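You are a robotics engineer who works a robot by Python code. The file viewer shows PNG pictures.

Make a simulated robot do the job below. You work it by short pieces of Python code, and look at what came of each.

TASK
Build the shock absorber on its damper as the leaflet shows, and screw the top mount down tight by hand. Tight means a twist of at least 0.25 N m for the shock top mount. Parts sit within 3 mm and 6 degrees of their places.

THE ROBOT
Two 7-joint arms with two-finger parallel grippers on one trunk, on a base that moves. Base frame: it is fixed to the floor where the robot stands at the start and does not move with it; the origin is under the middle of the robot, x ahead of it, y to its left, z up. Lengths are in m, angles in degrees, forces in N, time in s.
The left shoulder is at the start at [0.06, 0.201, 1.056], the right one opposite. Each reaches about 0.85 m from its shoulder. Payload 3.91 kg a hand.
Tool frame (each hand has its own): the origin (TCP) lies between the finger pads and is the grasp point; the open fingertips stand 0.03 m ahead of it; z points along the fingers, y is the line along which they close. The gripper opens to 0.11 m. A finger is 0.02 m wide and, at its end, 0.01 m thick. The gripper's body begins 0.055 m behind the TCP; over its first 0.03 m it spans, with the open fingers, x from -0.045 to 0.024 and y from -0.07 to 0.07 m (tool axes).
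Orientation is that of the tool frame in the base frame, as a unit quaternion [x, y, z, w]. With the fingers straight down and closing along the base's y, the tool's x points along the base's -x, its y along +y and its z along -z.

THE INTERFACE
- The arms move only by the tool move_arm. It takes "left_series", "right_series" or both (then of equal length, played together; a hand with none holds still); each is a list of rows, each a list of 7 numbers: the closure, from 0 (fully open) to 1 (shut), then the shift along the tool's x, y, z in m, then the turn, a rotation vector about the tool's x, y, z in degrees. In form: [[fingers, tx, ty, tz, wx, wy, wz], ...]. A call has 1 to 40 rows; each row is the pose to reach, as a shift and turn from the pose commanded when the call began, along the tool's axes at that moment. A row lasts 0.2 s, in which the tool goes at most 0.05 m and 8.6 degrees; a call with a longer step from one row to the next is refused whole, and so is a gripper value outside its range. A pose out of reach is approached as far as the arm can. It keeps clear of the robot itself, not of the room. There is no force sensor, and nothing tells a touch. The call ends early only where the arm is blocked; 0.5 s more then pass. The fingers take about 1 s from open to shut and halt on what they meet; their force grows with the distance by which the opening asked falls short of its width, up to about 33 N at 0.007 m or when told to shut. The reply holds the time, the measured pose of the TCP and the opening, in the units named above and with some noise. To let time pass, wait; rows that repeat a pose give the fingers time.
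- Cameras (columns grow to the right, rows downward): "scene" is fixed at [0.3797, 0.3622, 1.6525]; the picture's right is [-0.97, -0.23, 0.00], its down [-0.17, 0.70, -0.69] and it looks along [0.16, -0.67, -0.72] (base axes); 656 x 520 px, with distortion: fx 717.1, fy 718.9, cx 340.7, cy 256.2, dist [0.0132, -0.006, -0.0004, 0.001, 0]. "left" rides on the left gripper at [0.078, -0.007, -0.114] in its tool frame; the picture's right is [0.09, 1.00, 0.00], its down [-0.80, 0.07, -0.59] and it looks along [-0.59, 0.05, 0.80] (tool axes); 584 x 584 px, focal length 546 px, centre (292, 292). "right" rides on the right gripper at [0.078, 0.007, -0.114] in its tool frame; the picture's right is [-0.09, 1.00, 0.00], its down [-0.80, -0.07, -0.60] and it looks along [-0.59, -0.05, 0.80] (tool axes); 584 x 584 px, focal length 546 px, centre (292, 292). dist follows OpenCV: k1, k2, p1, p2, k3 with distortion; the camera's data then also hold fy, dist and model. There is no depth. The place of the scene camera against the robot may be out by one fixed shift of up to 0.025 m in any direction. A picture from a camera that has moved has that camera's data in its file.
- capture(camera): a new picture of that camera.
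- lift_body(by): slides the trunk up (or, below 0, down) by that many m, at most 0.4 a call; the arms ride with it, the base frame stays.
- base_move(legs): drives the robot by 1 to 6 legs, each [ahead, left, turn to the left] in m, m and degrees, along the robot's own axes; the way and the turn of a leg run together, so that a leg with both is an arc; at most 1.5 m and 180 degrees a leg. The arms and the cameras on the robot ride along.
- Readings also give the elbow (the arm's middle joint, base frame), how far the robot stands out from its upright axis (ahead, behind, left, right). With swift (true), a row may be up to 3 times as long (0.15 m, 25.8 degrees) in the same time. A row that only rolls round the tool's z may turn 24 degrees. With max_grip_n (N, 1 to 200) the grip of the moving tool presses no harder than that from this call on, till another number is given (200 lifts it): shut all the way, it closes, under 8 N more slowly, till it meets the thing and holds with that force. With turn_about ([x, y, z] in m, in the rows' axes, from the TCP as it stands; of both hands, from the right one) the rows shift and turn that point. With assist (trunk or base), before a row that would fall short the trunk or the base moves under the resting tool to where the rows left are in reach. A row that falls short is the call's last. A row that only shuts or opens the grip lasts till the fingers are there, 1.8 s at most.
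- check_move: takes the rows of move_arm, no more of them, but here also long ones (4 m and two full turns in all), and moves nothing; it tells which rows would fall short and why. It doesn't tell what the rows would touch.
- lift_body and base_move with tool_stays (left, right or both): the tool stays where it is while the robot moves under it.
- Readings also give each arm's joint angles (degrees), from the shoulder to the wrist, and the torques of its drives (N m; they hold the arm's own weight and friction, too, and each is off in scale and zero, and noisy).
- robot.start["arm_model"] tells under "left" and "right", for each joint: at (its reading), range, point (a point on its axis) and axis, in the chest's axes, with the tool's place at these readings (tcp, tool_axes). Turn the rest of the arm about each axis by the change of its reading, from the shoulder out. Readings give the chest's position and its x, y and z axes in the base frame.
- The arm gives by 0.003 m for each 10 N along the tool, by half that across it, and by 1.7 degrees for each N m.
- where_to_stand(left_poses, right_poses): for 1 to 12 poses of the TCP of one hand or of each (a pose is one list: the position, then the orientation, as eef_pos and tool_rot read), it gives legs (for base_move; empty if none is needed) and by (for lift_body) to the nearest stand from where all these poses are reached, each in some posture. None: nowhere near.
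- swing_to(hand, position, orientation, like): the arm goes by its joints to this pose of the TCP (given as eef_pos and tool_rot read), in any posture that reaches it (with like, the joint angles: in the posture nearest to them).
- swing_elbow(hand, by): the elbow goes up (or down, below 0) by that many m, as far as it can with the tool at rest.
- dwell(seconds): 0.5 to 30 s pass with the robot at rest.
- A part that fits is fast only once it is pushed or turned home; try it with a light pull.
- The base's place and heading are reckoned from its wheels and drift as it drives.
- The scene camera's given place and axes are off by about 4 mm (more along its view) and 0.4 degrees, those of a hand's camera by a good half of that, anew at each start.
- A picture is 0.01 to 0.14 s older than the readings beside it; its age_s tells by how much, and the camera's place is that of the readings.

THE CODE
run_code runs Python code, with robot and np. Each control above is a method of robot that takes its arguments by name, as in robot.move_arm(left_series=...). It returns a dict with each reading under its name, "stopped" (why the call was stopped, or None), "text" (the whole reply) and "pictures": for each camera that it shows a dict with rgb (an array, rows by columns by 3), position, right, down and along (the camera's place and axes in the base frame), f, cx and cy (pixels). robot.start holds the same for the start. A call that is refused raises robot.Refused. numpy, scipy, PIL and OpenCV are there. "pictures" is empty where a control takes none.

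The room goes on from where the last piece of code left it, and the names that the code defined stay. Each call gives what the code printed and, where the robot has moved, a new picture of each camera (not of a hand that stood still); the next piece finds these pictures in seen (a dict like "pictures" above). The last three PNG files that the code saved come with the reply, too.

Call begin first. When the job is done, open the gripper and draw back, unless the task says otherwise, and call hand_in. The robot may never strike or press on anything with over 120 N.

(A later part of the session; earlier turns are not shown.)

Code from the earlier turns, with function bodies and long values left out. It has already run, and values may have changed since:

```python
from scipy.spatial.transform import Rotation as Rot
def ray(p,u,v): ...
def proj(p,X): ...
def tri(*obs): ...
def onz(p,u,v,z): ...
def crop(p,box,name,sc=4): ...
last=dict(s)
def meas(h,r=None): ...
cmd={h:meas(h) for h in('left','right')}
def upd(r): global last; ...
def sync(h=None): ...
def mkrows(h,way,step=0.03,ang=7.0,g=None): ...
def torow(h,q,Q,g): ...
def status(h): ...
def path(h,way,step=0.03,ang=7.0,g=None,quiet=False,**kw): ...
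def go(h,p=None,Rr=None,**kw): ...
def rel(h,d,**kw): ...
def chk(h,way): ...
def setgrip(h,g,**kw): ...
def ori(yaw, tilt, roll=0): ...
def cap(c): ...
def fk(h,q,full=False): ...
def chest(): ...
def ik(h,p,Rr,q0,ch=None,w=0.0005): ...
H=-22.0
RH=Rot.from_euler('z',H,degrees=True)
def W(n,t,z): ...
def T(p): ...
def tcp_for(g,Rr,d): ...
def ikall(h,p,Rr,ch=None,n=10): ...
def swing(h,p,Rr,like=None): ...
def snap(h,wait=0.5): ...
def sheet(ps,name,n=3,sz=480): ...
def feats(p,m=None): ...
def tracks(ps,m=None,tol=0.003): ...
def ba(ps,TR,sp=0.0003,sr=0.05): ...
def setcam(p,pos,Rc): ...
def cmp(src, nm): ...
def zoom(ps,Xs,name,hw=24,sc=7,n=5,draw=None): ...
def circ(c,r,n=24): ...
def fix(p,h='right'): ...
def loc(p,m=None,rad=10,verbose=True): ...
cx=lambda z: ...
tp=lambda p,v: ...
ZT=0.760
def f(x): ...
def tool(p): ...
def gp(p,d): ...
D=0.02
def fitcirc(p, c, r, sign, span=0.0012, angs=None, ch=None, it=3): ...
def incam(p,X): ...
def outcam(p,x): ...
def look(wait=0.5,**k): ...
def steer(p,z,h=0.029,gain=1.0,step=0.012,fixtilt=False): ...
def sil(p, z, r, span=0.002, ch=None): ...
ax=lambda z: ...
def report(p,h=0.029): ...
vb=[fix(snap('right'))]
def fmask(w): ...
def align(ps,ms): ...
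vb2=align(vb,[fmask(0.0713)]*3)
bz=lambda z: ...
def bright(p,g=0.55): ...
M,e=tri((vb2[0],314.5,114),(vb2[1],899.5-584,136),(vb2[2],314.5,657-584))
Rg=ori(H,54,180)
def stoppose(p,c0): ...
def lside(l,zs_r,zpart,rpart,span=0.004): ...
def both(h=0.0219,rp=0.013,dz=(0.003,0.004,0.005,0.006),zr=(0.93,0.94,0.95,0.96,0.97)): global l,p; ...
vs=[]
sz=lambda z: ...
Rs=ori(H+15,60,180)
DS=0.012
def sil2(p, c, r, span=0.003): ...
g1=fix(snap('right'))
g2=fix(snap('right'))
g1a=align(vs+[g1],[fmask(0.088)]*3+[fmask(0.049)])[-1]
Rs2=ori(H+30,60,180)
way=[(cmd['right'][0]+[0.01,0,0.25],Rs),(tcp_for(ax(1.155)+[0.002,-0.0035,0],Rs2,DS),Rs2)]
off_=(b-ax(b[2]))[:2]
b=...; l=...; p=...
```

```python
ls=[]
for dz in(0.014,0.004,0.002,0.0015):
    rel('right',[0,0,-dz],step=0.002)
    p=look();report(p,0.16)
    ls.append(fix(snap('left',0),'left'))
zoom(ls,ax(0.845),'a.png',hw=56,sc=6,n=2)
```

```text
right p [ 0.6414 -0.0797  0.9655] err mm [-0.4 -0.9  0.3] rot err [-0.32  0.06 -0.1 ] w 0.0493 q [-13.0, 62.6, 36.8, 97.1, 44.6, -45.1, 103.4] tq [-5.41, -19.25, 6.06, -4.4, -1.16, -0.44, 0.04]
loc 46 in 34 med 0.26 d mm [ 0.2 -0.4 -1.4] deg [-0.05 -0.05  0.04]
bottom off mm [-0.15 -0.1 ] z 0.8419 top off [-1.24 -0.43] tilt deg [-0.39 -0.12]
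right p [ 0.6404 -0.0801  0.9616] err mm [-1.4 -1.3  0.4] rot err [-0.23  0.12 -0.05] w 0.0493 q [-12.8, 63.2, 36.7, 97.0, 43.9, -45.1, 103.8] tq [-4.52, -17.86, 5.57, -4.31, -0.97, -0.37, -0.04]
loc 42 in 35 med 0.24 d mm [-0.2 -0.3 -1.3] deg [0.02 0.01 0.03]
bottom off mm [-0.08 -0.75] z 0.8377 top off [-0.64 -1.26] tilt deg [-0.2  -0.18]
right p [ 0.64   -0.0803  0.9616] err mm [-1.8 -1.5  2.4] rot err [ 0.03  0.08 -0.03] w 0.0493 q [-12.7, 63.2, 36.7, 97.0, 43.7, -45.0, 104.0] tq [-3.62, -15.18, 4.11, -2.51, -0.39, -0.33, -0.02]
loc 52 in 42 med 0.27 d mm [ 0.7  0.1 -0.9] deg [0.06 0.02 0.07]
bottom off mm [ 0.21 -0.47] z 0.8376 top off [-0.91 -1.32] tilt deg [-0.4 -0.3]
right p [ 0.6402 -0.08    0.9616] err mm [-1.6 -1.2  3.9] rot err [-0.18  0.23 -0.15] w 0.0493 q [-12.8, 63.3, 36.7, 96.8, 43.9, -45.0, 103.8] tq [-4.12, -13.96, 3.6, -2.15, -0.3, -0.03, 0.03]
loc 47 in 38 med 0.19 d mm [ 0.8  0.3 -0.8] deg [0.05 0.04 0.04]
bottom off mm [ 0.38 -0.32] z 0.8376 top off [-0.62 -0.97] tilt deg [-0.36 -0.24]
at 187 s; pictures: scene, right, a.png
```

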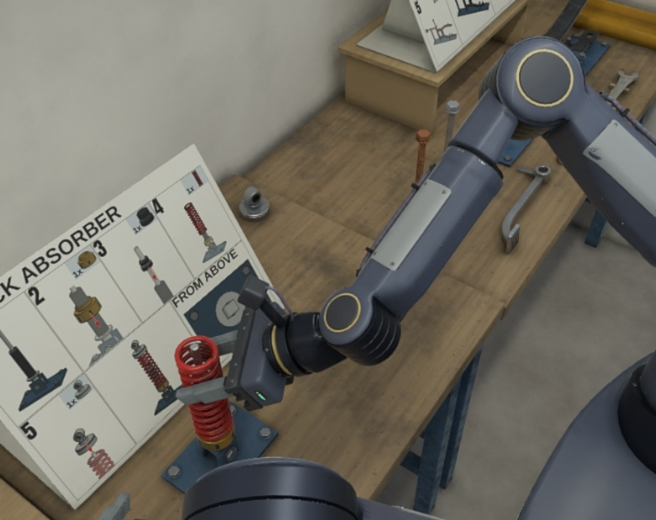

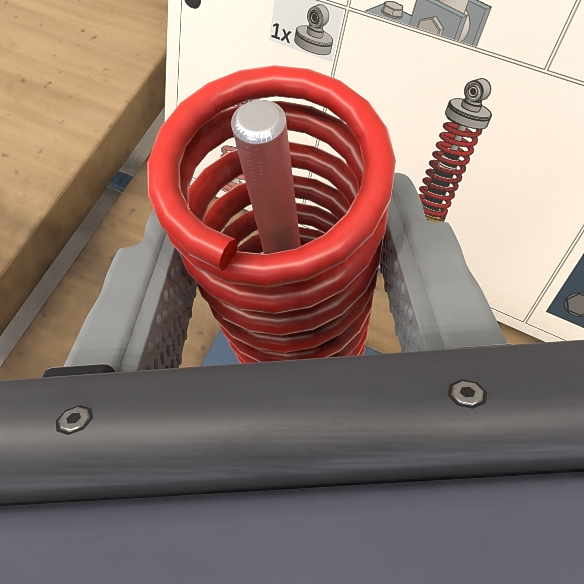

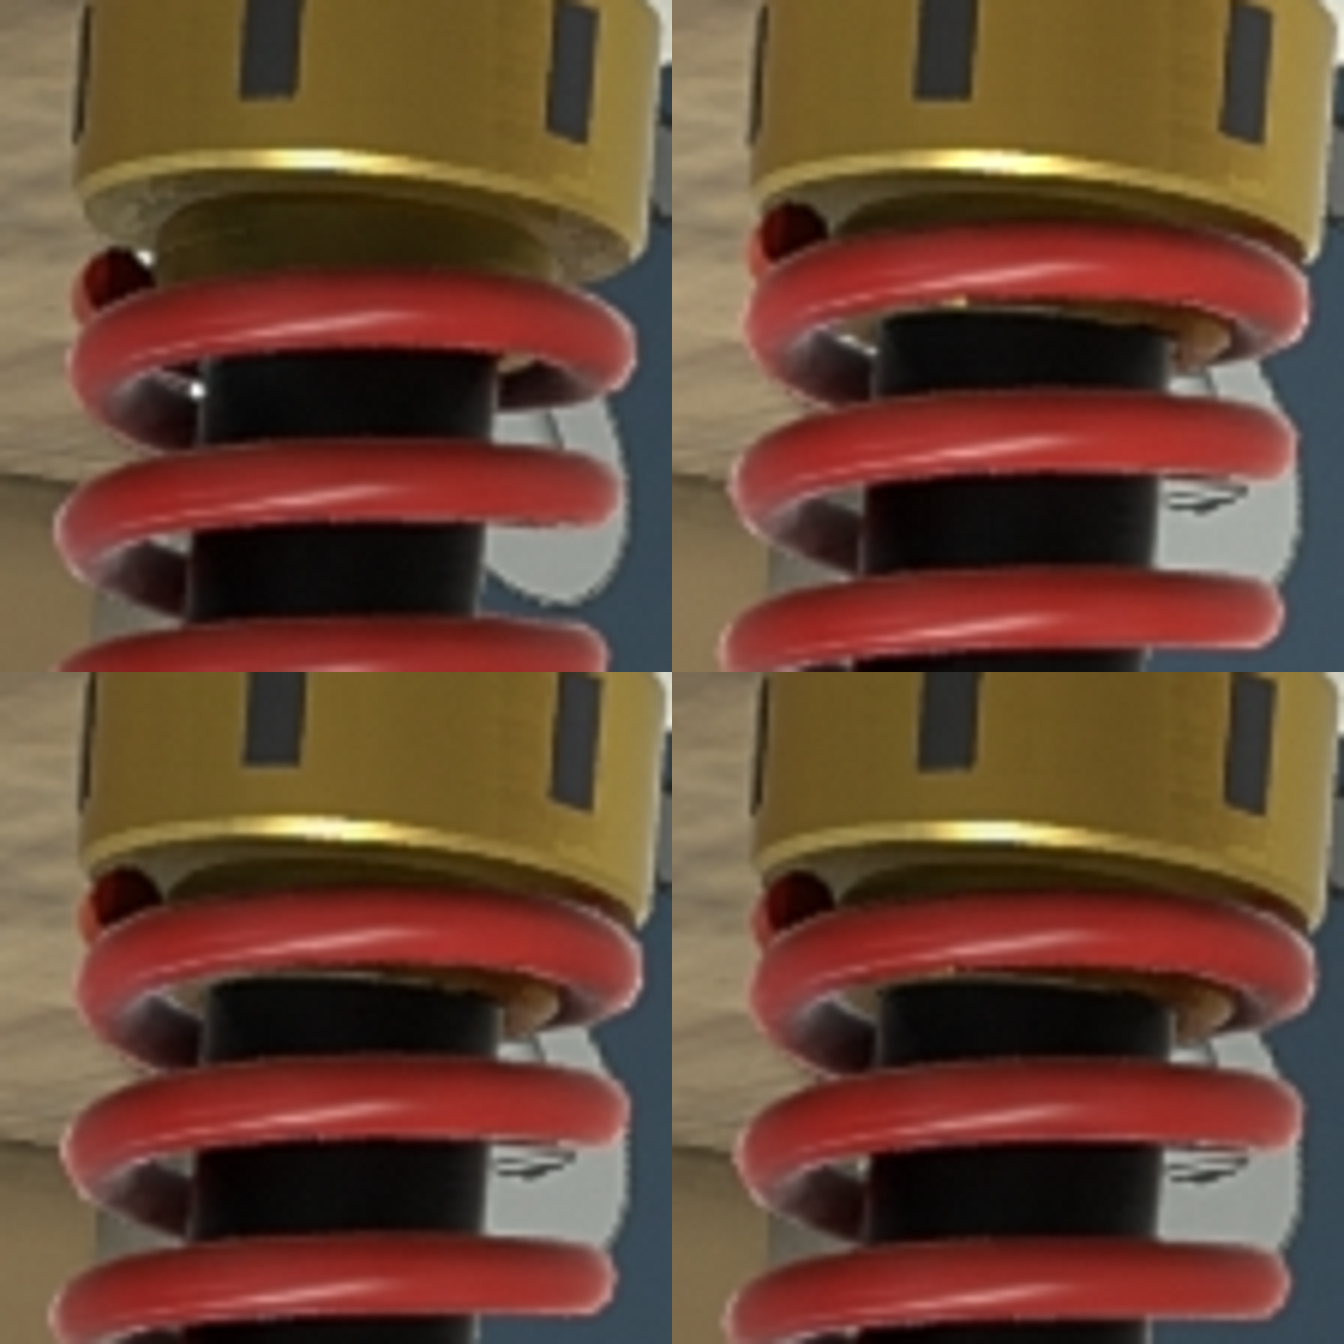

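```python
rel('right',[0,0,0.0033],quiet=True)
setgrip('right',0.3)
P,Q=cmd['right']
path('right',[(P-Q.apply([0,0,0.065]),Q),(P-Q.apply([0,0,0.065])+[0,0,0.07],Q)],step=0.015)
p=look();l=fix(snap('left',0),'left')
zoom([l],ax(0.87),'b.png',hw=120,sc=3,n=1)
zoom([p],ax(0.96),'c.png',hw=120,sc=3,n=1,draw=circ(ax(0.992),0.025))
way=[(W(0.58,-0.08,1.07),ori(H+15,54,180)),(W(0.76,-0.23,0.98),Rg),(W(0.86,-0.232,0.88),Rg)]
mz=lambda z:np.array([M[0],M[1],z])
chk('right',way+[(tcp_for(mz(0.7775),Rg,D),Rg)])
path('right',way)
p=fix(snap('right'));vb3=align(vb+[p],[fmask(0.0713)]*3+[fmask(0.077)]);p=vb3[-1];vm=[p]
zoom([p],M,'a.png',hw=100,sc=4,n=1,draw=np.r_[circ(M,0.027),circ(mz(ZT),0.027)])
```

```text
right p [ 0.6416 -0.0789  0.9606] err mm [-0.2 -0.1 -0.4] rot err [-0.03  0.08  0.07] w 0.0773 q [-12.7, 63.3, 36.7, 96.9, 43.8, -45.0, 103.9] tq [-4.64, -17.21, 5.06, -3.27, -0.68, -0.24, 0.04]
right p [ 0.5873 -0.0876  1.0645] err mm [ 1.2 -0.9  1. ] rot err [ 0.03  0.08 -0.03] w 0.0773 q [-12.8, 45.8, 42.9, 105.6, 62.1, -45.2, 95.3] tq [-3.81, -13.75, 4.2, -4.49, -0.75, -0.14, 0.06]
loc 96 in 83 med 0.17 d mm [-0.4  0.2 -0.5] deg [-0.07 -0.14  0.02]
every row is in reach
right p [ 0.7097 -0.5392  0.8827] err mm [-0.8 -1.9  2.7] rot err [ 0.05  0.44 -0.03] w 0.0773 q [16.0, 66.1, 22.8, 62.4, 70.7, -18.8, 72.1] tq [-6.36, -20.6, 4.07, -4.66, -0.3, 0.16, 0.02]
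[(0, 1, 72), (0, 2, 41), (0, 3, 26), (1, 2, 28), (1, 3, 37), (2, 3, 20)] med mm 0.05871431700945847
[[-0.8  0.2  0.5 -0.2  0.7  0.5]
 [ 0.5  0.1  0.2 -0.1 -0.4  0.8]
 [ 0.3  0.1 -0.6  1.7 -1.1 -0.5]
 [-0.1 -0.4 -0.8 -0.2  0.8 -0.8]]
at 196 s; pictures: scene, right, b.png, c.png, a.png
```

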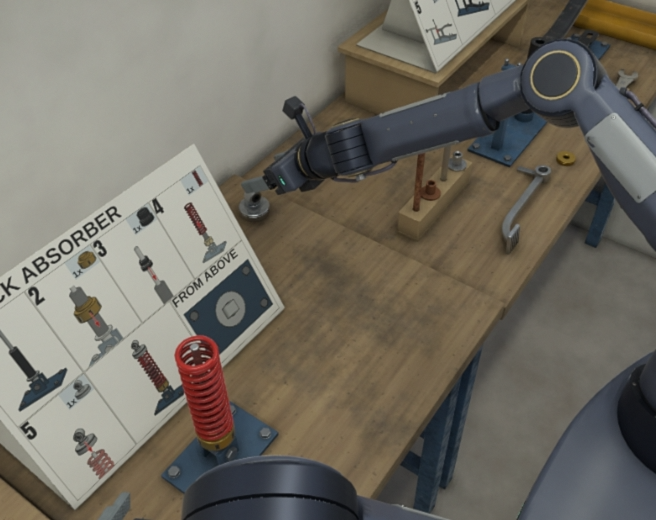

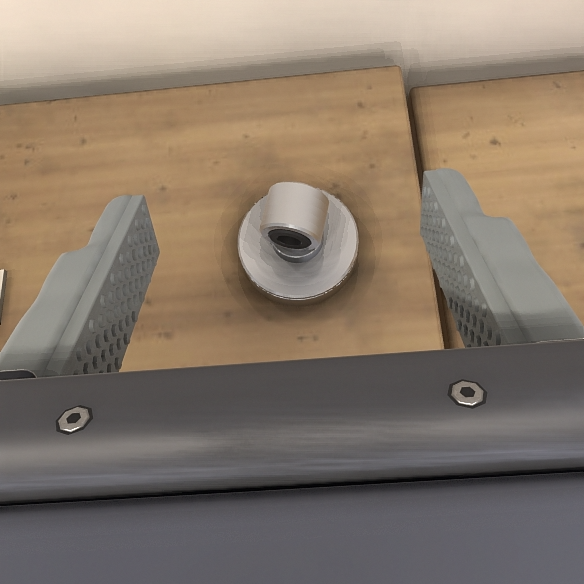

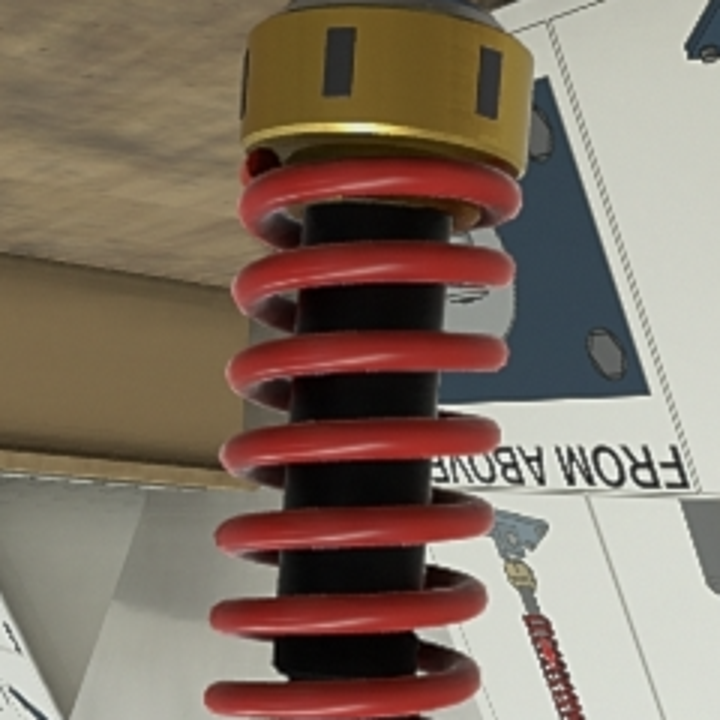

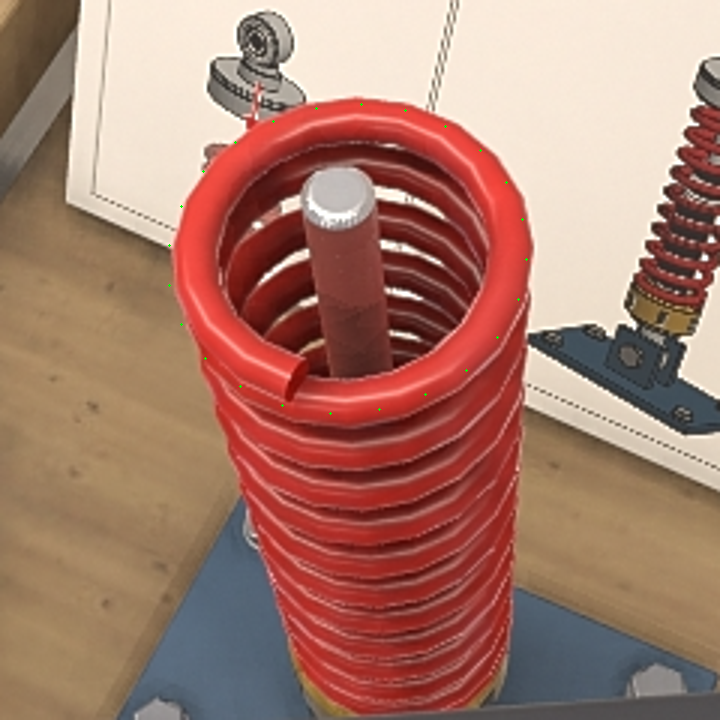

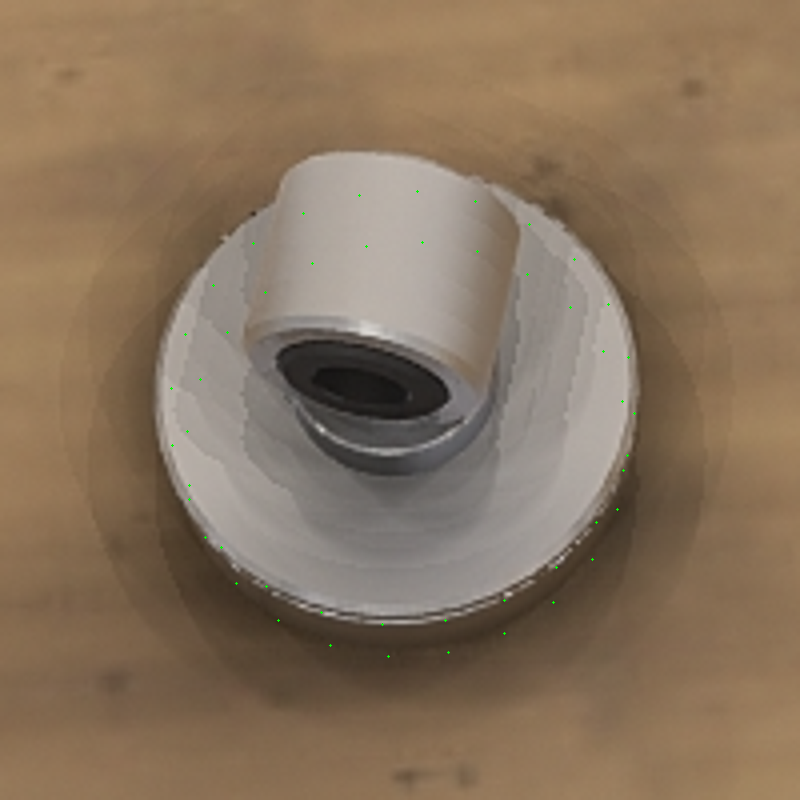

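```python
for v in vb2+[p]: print(fitcirc(v,mz(0.7765),0.0278,0,span=0.002,ch=[-1,0,1]))
M=np.array([*fitcirc(p,mz(0.7765),0.0278,0,span=0.002,ch=[-1,0,1])[0][:2],0.7765]);print(M)
d=mz(0.815)-gp(p,D)
go('right',cmd['right'][0]+d,Rg,g=0.25,step=0.015)
p=fix(snap('right'));vb3=align(vb+vm+[p],[fmask(0.0713)]*3+[fmask(0.08)]*2);p=vb3[-1];vm.append(p)
Mn,rm,e=fitcirc(p,M,0.0278,0,span=0.002,ch=[-1,0,1]);print(Mn,rm,e,T(last['right_elbow']))
if np.linalg.norm(Mn-M)<0.002 and e<0.4:
    d=mz(0.778)-gp(p,D);print(d)
    path('right',[(cmd['right'][0]+[d[0],d[1],0],Rg),(cmd['right'][0]+d,Rg)],step=0.008)
    p=fix(snap('right'));p=align(vb+vm+[p],[fmask(0.0713)]*3+[fmask(0.08)]*3)[-1]
    print(T(gp(p,D)-mz(0.778))*1000)
zoom([p],M,'a.png',hw=130,sc=4,n=1,draw=np.r_[circ(M,0.028),circ(mz(ZT+0.001),0.028)])
```

```text
(array([ 0.7568, -0.5556,  0.7765]), np.float64(0.02804162525936958), np.float64(0.18879600904295363))
(array([ 0.7572, -0.5556,  0.7765]), np.float64(0.02793753281431346), np.float64(0.288371161594133))
(array([ 0.7565, -0.5555,  0.7765]), np.float64(0.027819282773523055), np.float64(0.08515933866470524))
(array([ 0.7574, -0.5557,  0.7765]), np.float64(0.028002286210182133), np.float64(0.23882288859938294))
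[ 0.7574 -0.5557  0.7765]
right p [ 0.7432 -0.5527  0.8225] err mm [-0.2 -0.8 -1.2] rot err [-0.02  0.35  0.08] w 0.0822 q [14.8, 78.6, 22.2, 45.4, 80.9, -15.1, 58.6] tq [-6.89, -22.03, 2.91, -4.39, -0.28, 0.45, 0.06]
[(0, 1, 72), (0, 2, 41), (0, 3, 27), (0, 4, 13), (1, 2, 28), (1, 3, 38), (1, 4, 25), (2, 3, 20), (2, 4, 5), (3, 4, 42)] med mm 0.0610754844529747
[[-0.9  0.1  0.5 -0.2  0.7  0.2]
 [ 0.4  0.   0.2 -0.1 -0.3  0.6]
 [ 0.2  0.  -0.5  1.7 -1.  -0.7]
 [-0.  -0.1  0.1  0.   0.3 -0.3]
 [ 0.2 -0.  -1.4 -0.2  0.4  0.2]]
[ 0.7574 -0.5558  0.7765] 0.027671921349604677 0.3220772822578582 [ 0.4586 -0.3031  1.0921]
[ 0.0006  0.0003 -0.0351]
right p [ 0.7427 -0.5517  0.7876] err mm [-1.3 -0.2 -1. ] rot err [0.13 0.32 0.03] w 0.0822 q [14.9, 83.2, 21.0, 41.8, 76.5, -13.1, 62.8] tq [-6.92, -22.92, 2.72, -4.08, -0.25, 0.38, 0.07]
[(0, 1, 72), (0, 2, 41), (0, 3, 27), (0, 4, 13), (0, 5, 12), (1, 2, 28), (1, 3, 38), (1, 4, 25), (1, 5, 18), (2, 3, 20), (2, 4, 5), (2, 5, 5), (3, 4, 41), (3, 5, 27), (4, 5, 23)] med mm 0.06296412904095809
[[-0.8  0.1  0.3 -0.2  0.8  0.1]
 [ 0.4 -0.1 -0.  -0.1 -0.1  0.5]
 [ 0.2 -0.1 -0.6  1.7 -0.9 -0.8]
 [-0.1 -0.2 -0.1  0.1  0.6 -0.3]
 [-0.1 -0.1 -0.2 -0.   0.   0. ]
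 [ 0.4  0.3 -0.2  0.1 -0.2  0.3]]
[-0.4487  0.1815 -0.2352]
at 201 s; pictures: scene, right, a.png
```

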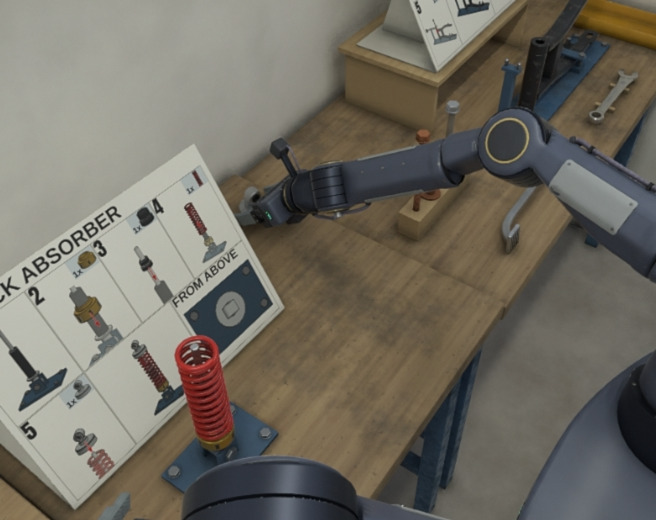

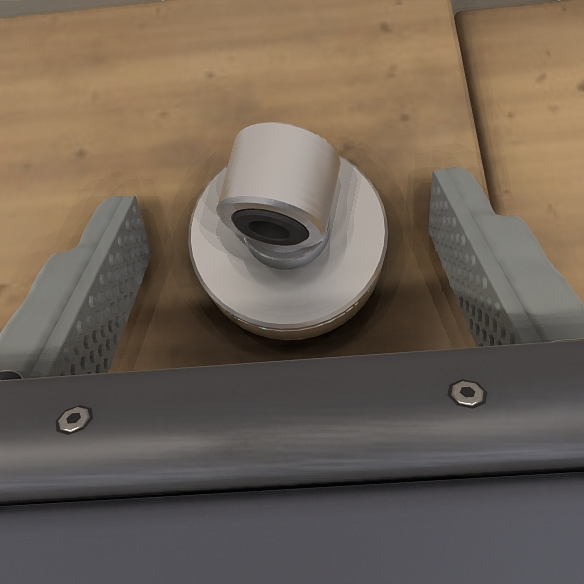

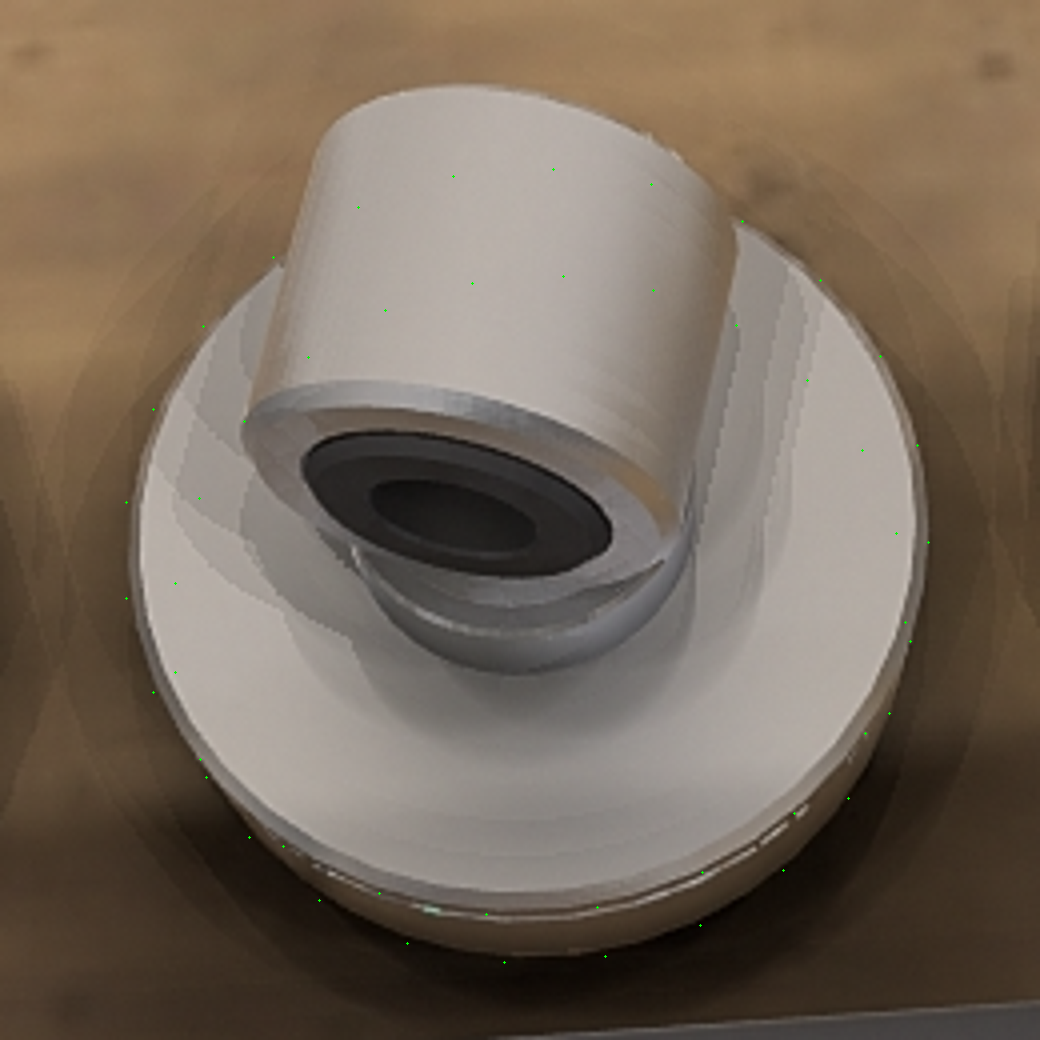

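```python
setgrip('right',0.42)
setgrip('right',1.0,max_grip_n=25)
g1=fix(snap('right'));zgrip=cmd['right'][0][2]
rel('right',[0,0,0.04],step=0.008)
g2=fix(snap('right'))
print('shift in hand',np.abs(g1['rgb'][130:330,200:380].astype(int)-g2['rgb'][130:330,200:380]).mean())
sheet([g1,g2],'b.png',2,584)
way=[(W(0.76,-0.23,0.98),Rg),(W(0.55,-0.04,1.06),ori(H+15,54,180))]
chk('right',way);path('right',way,step=0.025)
pl=W(0.46,0.22,0.99);Rl=ori(H-68,74,0)
way=[(W(0.50,0.30,0.99),ori(H-65,65,0)),(pl,Rl)]
chk('left',way)
```

```text
right p [ 0.7434 -0.5516  0.7898] err mm [-0.6 -0.1  1.2] rot err [0.01 0.5  0.09] w 0.0641 q [14.9, 83.0, 21.0, 42.1, 77.1, -13.3, 62.1] tq [-6.41, -22.73, 2.79, -4.1, -0.19, 0.38, 0.02]
right p [ 0.7436 -0.5516  0.7898] err mm [-0.4 -0.1  1.2] rot err [0.23 0.3  0.08] w 0.0553 q [14.9, 83.1, 21.0, 42.0, 77.0, -13.2, 62.3] tq [-7.23, -22.07, 3.24, -4.71, -0.14, 0.41, 0.0]
right p [ 0.7436 -0.5523  0.8307] err mm [-0.4 -0.8  2.1] rot err [0.2  0.68 0.02] w 0.0551 q [14.8, 77.9, 22.9, 45.8, 82.7, -15.8, 56.5] tq [-7.14, -23.57, 3.78, -5.12, -0.19, 0.55, -0.02]
shift in hand 15.66237962962963
every row is in reach
right p [ 0.495  -0.2438  1.0588] err mm [ 0.  -0.7 -1.2] rot err [-0.13  0.42 -0.03] w 0.0551 q [5.4, 22.4, 43.5, 124.7, 72.9, -39.6, 97.6] tq [-3.22, -10.08, 3.03, -5.83, -0.81, -0.23, -0.02]
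every row is in reach
at 211 s; pictures: scene, right, b.png
```

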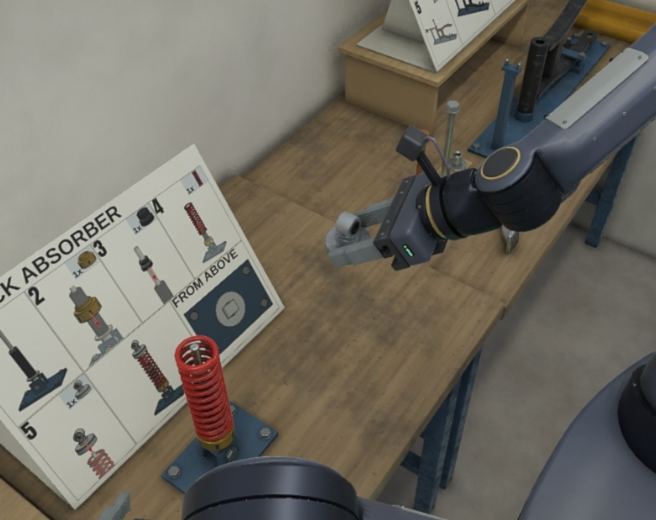

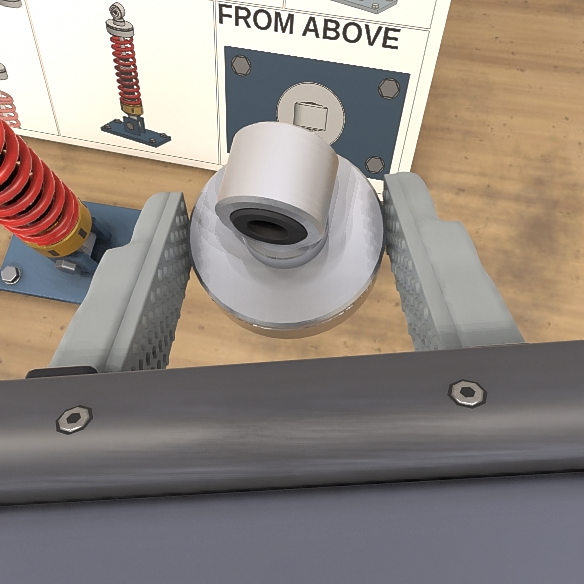

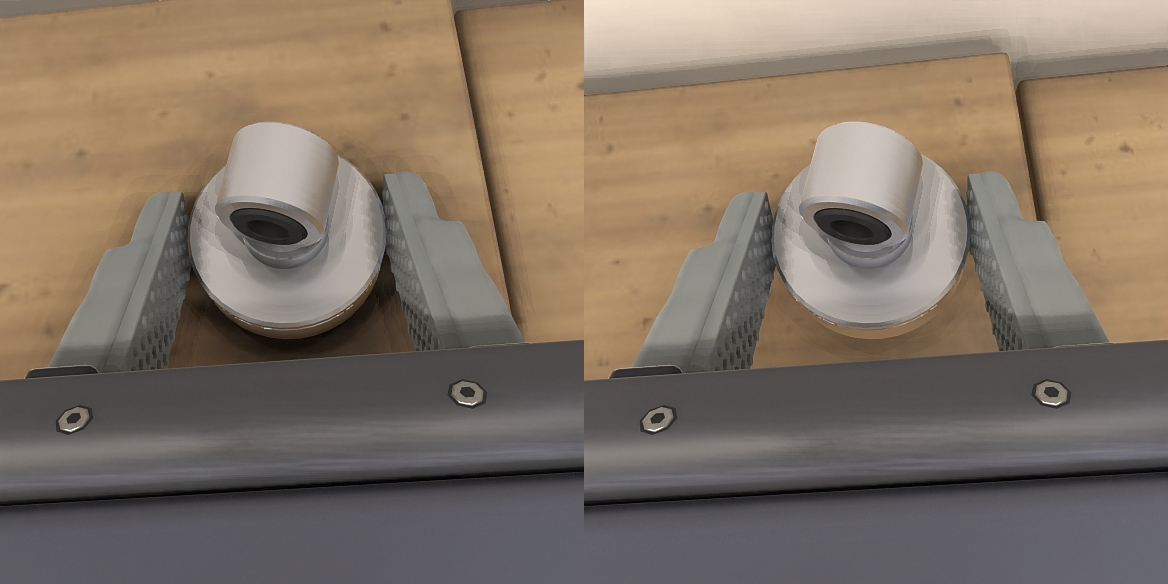

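```python
path('left',way,step=0.02)
rel('right',[0,0,0.02],quiet=True)
l=fix(snap('left'),'left');p=fix(snap('right',0))
zoom([l],gp(p,D),'a.png',hw=70,sc=7,n=1)
```

```text
left p [0.5105 0.0326 0.99  ] err mm [1.6 0.9 0. ] rot err [0.1  0.1  0.13] w 0.11 q [24.8, 22.9, -15.8, 121.8, 63.1, 74.1, -153.8] tq [-4.76, -9.31, 1.06, -3.47, 0.77, 0.96, -0.04]
at 215 s; pictures: scene, right, left, a.png
```

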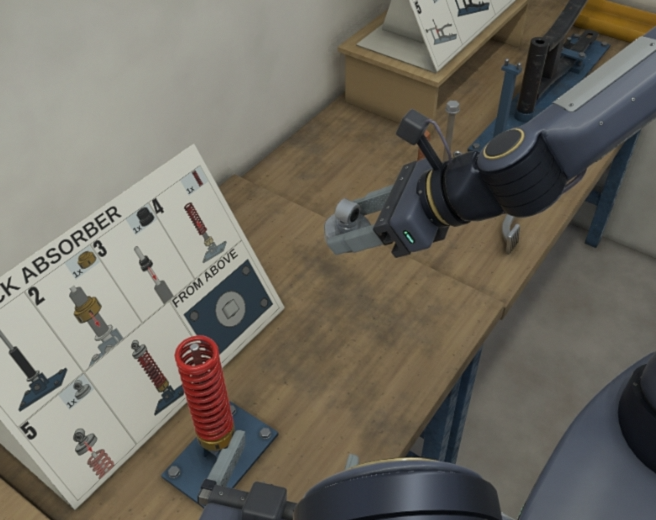

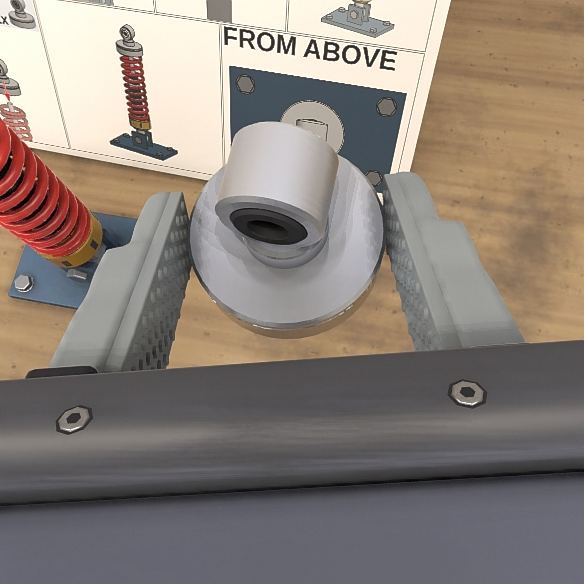

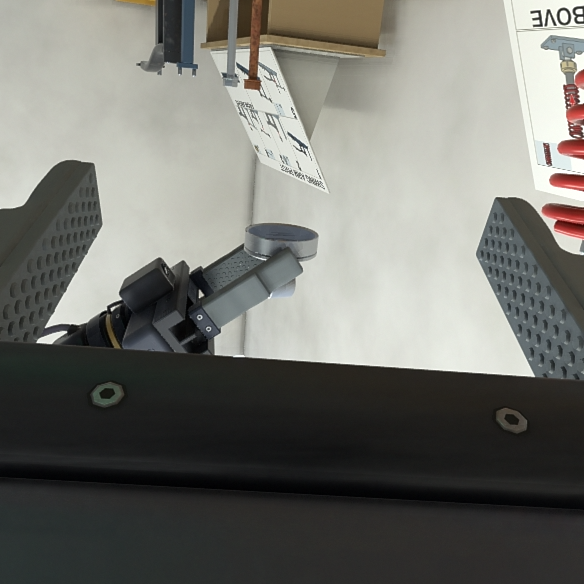

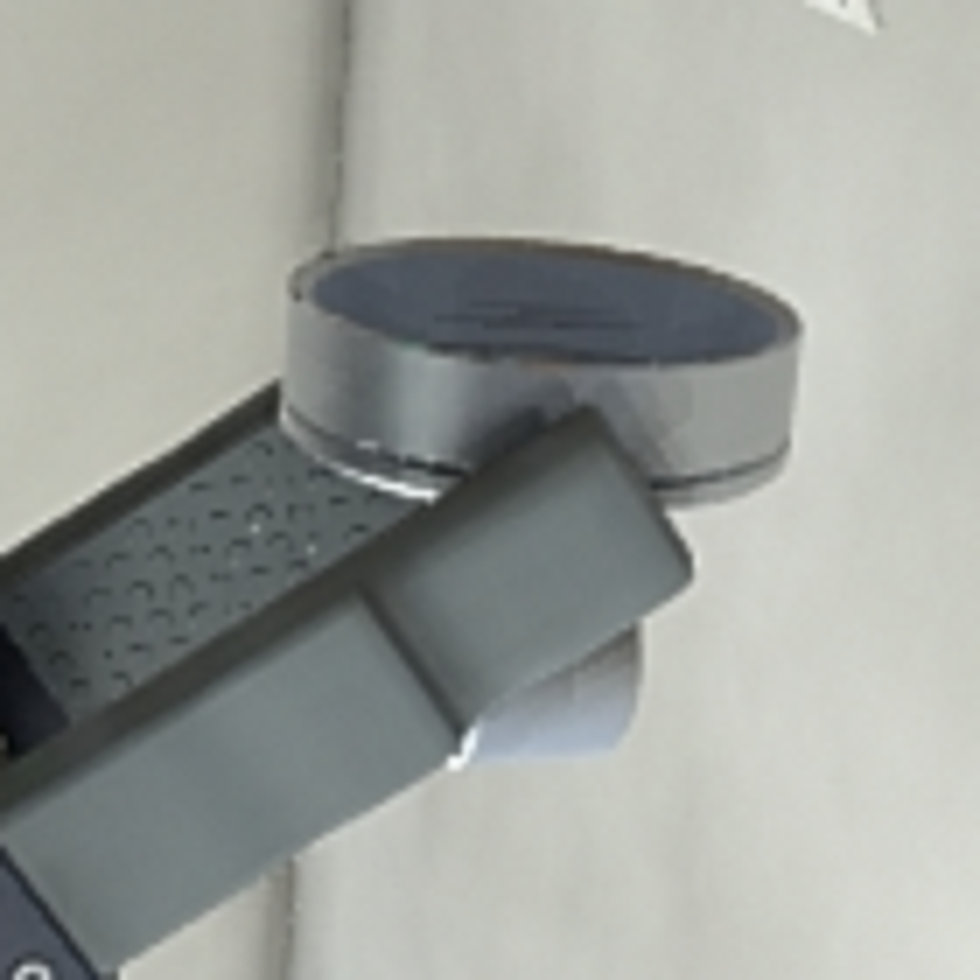

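```python
P,Q=cmd['right'];Gp=P+Q.apply([0,0,D]);v=(l['position']-Gp)*[1,1,0];v/=np.linalg.norm(v)
dR=Rot.from_rotvec(np.cross([0,0,-1.0],v)*np.radians(35))
tg=(Gp+v*0.06+dR.apply(P-Gp),dR*Q);chk('right',[tg])
go('right',*tg,ang=5)
l=fix(snap('left'),'left');p=fix(snap('right',0))
zoom([bright(l,0.7)],gp(p,D),'a.png',hw=70,sc=7,n=1)
go('right',P,Q,ang=5)
```

```text
every row is in reach
right p [ 0.4927 -0.1909  1.0796] err mm [-1.1 -0.6  0.4] rot err [0.11 0.37 0.02] w 0.0551 q [14.2, 20.9, 49.9, 123.6, 74.0, -16.8, 121.6] tq [-2.69, -10.01, 3.81, -5.63, -0.31, 0.11, -0.01]
right p [ 0.497  -0.2439  1.0804] err mm [ 2.  -0.8  0.4] rot err [-0.05  0.05  0.03] w 0.0551 q [3.6, 19.1, 41.9, 122.7, 79.3, -37.3, 92.3] tq [-3.27, -9.85, 2.87, -6.21, -0.77, -0.13, 0.05]
at 219 s; pictures: scene, a.png
```

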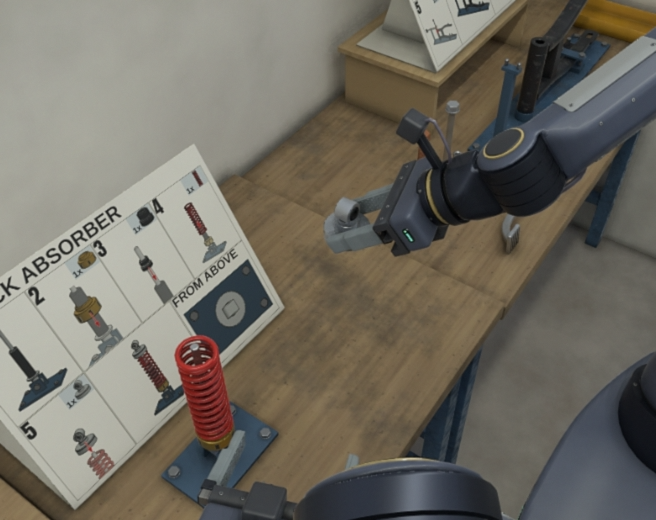

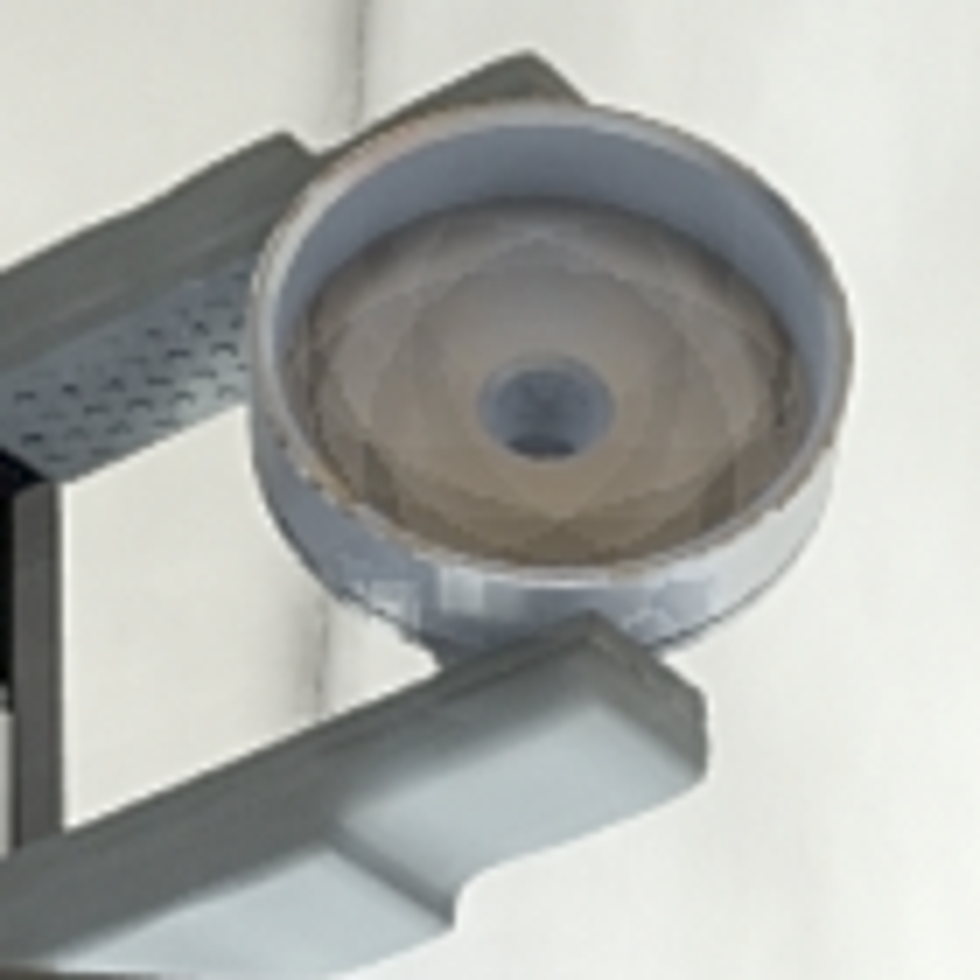

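```python
path('left',[(W(0.46,0.28,1.08),ori(H-55,45,0)),(W(0.46,0.30,1.15),ori(H-20,15,0))],step=0.025)
Rp=ori(H+10,54,180);Pp=tcp_for(W(0.535,-0.02,0.8),Rp,D);Pp[2]=zgrip
chk('right',[(Pp+[0,0,0.1],Rp),(Pp,Rp)])
path('right',[(Pp+[0,0,0.1],Rp),(Pp+[0,0,0.008],Rp)],step=0.02)
p=fix(snap('right'));print('grip z now',gp(p,D)[2],'at pick',gp(g1,D)[2],np.degrees((tool(p)[1]*Rp.inv()).as_rotvec()),np.degrees((tool(g1)[1]*Rg.inv()).as_rotvec()))
```

```text
left p [0.5396 0.1068 1.1504] err mm [0.7 1.  0.4] rot err [ 0.03 -0.15  0.07] w 0.11 q [13.2, -7.5, 9.6, 101.1, -13.0, 71.2, -23.4] tq [-3.24, -5.75, 1.84, -8.0, 0.34, -0.22, 0.0]
every row is in reach
right p [ 0.4718 -0.2167  0.7969] err mm [-0.9 -1.1  0.3] rot err [-0.37 -0.02  0.09] w 0.0551 q [1.7, 74.1, 22.8, 126.2, 21.1, -77.4, 137.4] tq [-4.25, -15.38, 3.89, 0.6, -0.7, -0.84, 0.02]
grip z now 0.7877098603824776 at pick 0.7792035040191071 [-0.3088  0.124   0.0982] [ 0.0791  0.3837 -0.0128]
at 226 s; pictures: scene, right, left
```

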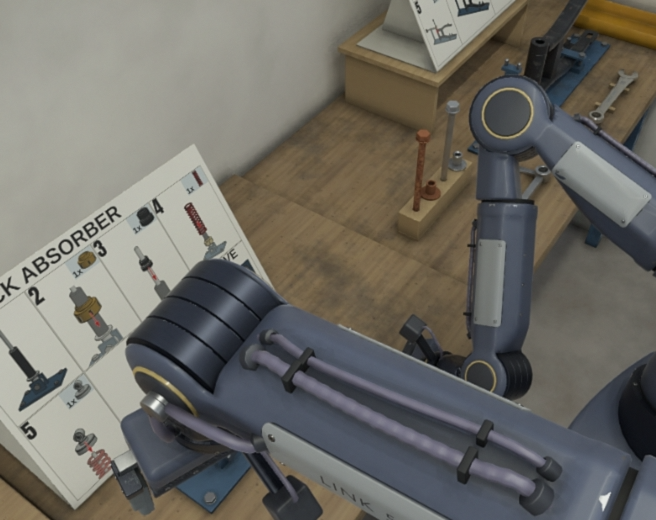

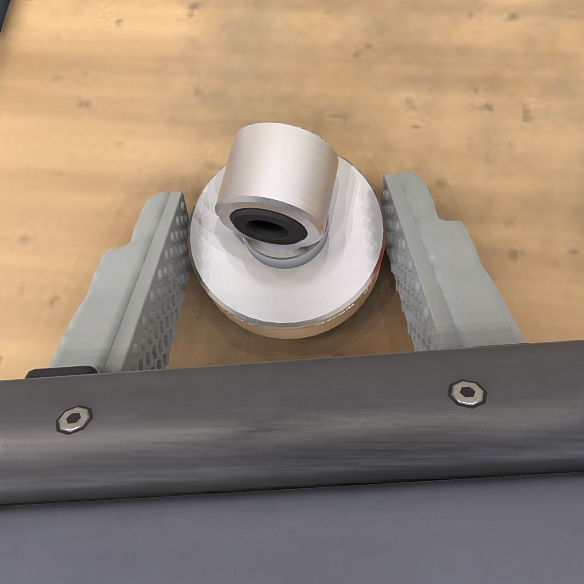

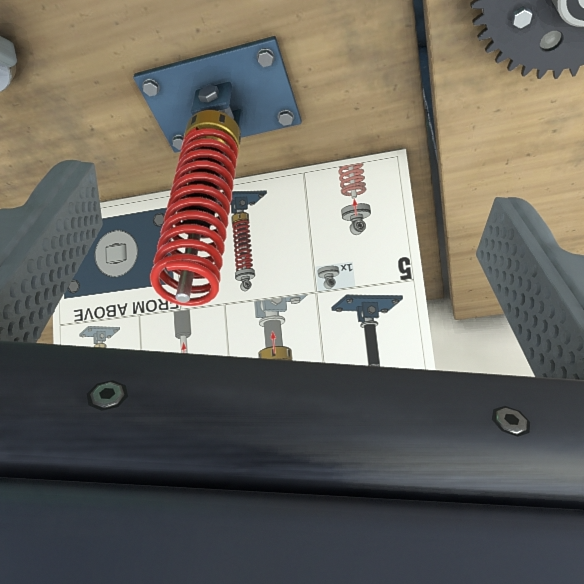

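```python
rel('right',[0,0,-0.007],step=0.002);p=fix(snap('right'));print(gp(p,D)[2])
rel('right',[0,0,-0.002],step=0.002);p=fix(snap('right'));print(gp(p,D)[2])
setgrip('right',0.25)
p=fix(snap('right'));M2,rm,e=fitcirc(p,np.r_[gp(p,D)[:2],0.7765],0.0278,0,span=0.002,ch=[-1,0,1]);print(M2,T(M2),rm,e)
rel('right',[0,0,0.08],step=0.012)
p=fix(snap('right'));print(fitcirc(p,M2,0.0278,0,span=0.002,ch=[-1,0,1]));pm=p
go('right',W(0.52,-0.22,1.08),ori(H+10,45,180))
Rr=ori(H+55,58,0);pr=W(0.55,-0.2,1.10)
print(ikall('right',pr,Rr))
Rr2=ori(H+62,58,0);pr2=W(0.54,0.0,1.01)
print(ikall('right',pr2,Rr2))
```

```text
right p [ 0.4719 -0.2166  0.7896] err mm [-0.8 -1.   0. ] rot err [-0.25  0.23  0.14] w 0.0551 q [1.8, 75.3, 22.2, 125.5, 20.2, -77.5, 137.6] tq [-4.34, -14.9, 3.85, 0.48, -0.81, -0.92, 0.05]
0.7799637501094183
right p [ 0.4715 -0.217   0.7876] err mm [-1.2 -1.4  0. ] rot err [-0.25  0.23  0.14] w 0.0551 q [1.9, 75.5, 22.1, 125.4, 20.0, -77.6, 137.7] tq [-4.04, -14.49, 3.63, 0.71, -0.77, -0.77, 0.04]
0.780190086450165
right p [ 0.472  -0.2152  0.789 ] err mm [-0.7  0.4  1.4] rot err [-0.2   0.22  0.29] w 0.0822 q [1.8, 75.5, 22.2, 125.4, 20.2, -77.6, 137.7] tq [-4.31, -14.51, 3.45, 0.81, -0.59, -0.67, 0.02]
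[ 0.4863 -0.2162  0.7765] [ 0.5318 -0.0183  0.7765] 0.027619285728450932 0.2155968586866116
right p [ 0.4715 -0.2156  0.8679] err mm [-1.2 -0.   0.3] rot err [-0.25  0.23  0.14] w 0.0822 q [0.7, 61.3, 30.4, 131.2, 32.5, -72.7, 132.5] tq [-4.19, -13.25, 3.54, -0.68, -0.62, -0.56, 0.0]
(array([ 0.4854, -0.2161,  0.7765]), np.float64(0.02722954317243486), np.float64(0.07458215010322337))
right p [ 0.4006 -0.3994  1.0837] err mm [ 0.9 -0.6  3.7] rot err [0.13 0.42 0.1 ] w 0.0822 q [16.2, -5.0, 19.1, 125.6, 151.9, -17.4, 9.0] tq [-1.24, -5.79, 1.89, -6.01, -0.11, 0.67, 0.04]
[(array([ 54.,  11.,  44., 110.,  40.,  44., -98.]), array([ 0.17, -0.36,  1.35])), (array([ -45.,   19.,  -72.,  110., -113.,  -65.,   64.]), array([ 0.22, -0.24,  1.38])), (array([ 78.,  52., 101., 110., 139., -45., 150.]), array([ 0.19, -0.51,  1.17]))]
[(array([-39.,  31., -34., 119., -85., -41.,  45.]), array([ 0.27, -0.2 ,  1.37])), (array([ 30.,  38.,  52., 119., -20.,   4., -40.]), array([ 0.32, -0.39,  1.27])), (array([ 31.,  39.,  53., 119., 145.,  -4., 154.]), array([ 0.32, -0.39,  1.27]))]
at 234 s; pictures: scene, right
```

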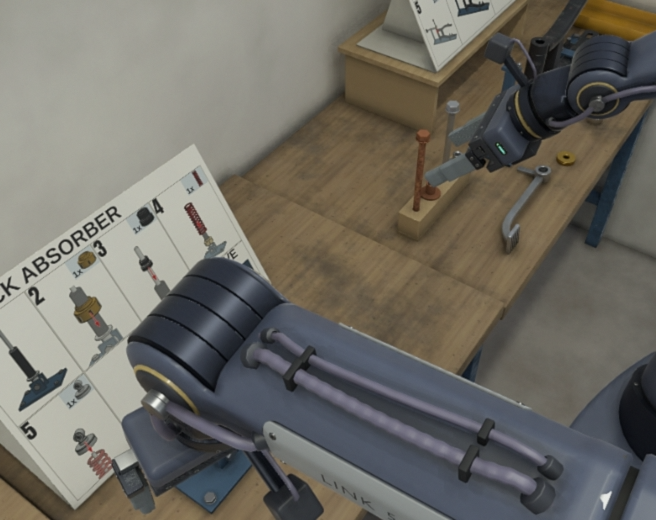

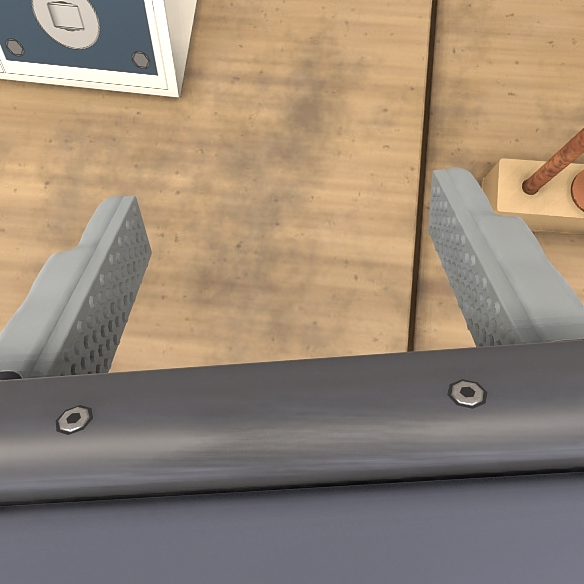

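```python
Rr=ori(H+70,50,0);pr=W(0.56,-0.2,1.12)
q,e,ea,el=ik('right',pr,Rr,[54,11,44,110,40,44,-98]);print(q,e,ea,T(el))
swing('right',pr,Rr,q)
calL=[]
posL=[((0.55,0.22,1.10),0,5,0),((0.60,0.17,1.07),0,0,0),((0.57,0.12,1.08),25,0,0),((0.58,0.24,1.08),-35,0,0),((0.54,0.17,1.08),0,20,0),((0.60,0.20,1.14),-10,-5,0),((0.56,0.10,1.12),10,10,0)]
for g,y,t,r in posL:
    ok=go('left',W(*g),ori(H+y,t,r),quiet=True);p=snap('left');calL.append(p);status('left')
    if not ok:break
sheet(calL,'a.png',4,380)
```

```text
[ 46.  17.  43.  94.  19.  60. -86.] 0.0 0.0 [ 0.2075 -0.3777  1.3364]
right p [ 0.4448 -0.3955  1.1205] err mm [ 0.5 -0.3  0.5] rot err [ 0.06 -0.01  0.22] w 0.0822 q [44.4, 16.2, 41.5, 94.9, 20.9, 60.7, -86.9] tq [-3.0, -12.77, 3.52, -5.12, 0.77, -0.11, 0.04]
left p [0.5899 0.     1.1016] err mm [-2.5  2.1  1.6] rot err [-0.07 -0.01 -0.17] w 0.11 q [3.3, 16.4, 16.5, 89.5, -26.0, 75.4, 18.3] tq [-5.18, -9.71, 2.3, -7.13, 0.2, -0.11, 0.03]
left p [ 0.6193 -0.0664  1.0707] err mm [-0.7  0.7  0.7] rot err [-0.02 -0.11 -0.15] w 0.11 q [-2.4, 31.2, 16.1, 77.3, -28.0, 79.9, 23.4] tq [-6.29, -12.57, 2.66, -6.87, 0.25, -0.07, 0.02]
left p [ 0.573  -0.1016  1.0788] err mm [-0.4  0.7 -1.2] rot err [ 0.23 -0.11  0.09] w 0.11 q [-11.6, 29.1, 12.4, 81.7, -25.2, 79.1, 54.9] tq [-5.84, -11.17, 2.39, -7.28, 0.24, -0.02, -0.03]
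left p [0.6273 0.0064 1.0807] err mm [-0.4  1.1  0.7] rot err [-0.06 -0.36  0.13] w 0.11 q [8.0, 24.7, 19.3, 81.0, -28.2, 80.1, -19.1] tq [-5.94, -11.19, 2.55, -7.13, 0.21, -0.04, 0.09]
left p [ 0.564  -0.0432  1.0823] err mm [-0.4  1.5  2.3] rot err [-0.17 -0.27  0.08] w 0.11 q [-3.0, 11.0, 16.6, 105.5, -34.7, 54.9, 33.6] tq [-4.31, -7.67, 2.14, -7.5, 0.09, -0.36, -0.01]
left p [ 0.6298 -0.0393  1.1416] err mm [-1.4  0.   1.6] rot err [0.15 0.08 0.17] w 0.11 q [-1.5, 31.8, 19.3, 62.5, -28.4, 98.5, 8.6] tq [-6.49, -12.76, 2.34, -6.72, 0.25, 0.03, 0.09]
left p [ 0.555  -0.1153  1.1211] err mm [-1.7  1.8  1.1] rot err [ 0.04 -0.05 -0.33] w 0.11 q [-13.9, 23.5, 17.7, 85.4, -31.7, 76.7, 47.1] tq [-5.27, -9.87, 2.42, -7.57, 0.1, -0.14, -0.02]
at 253 s; pictures: scene, right, left, a.png
```

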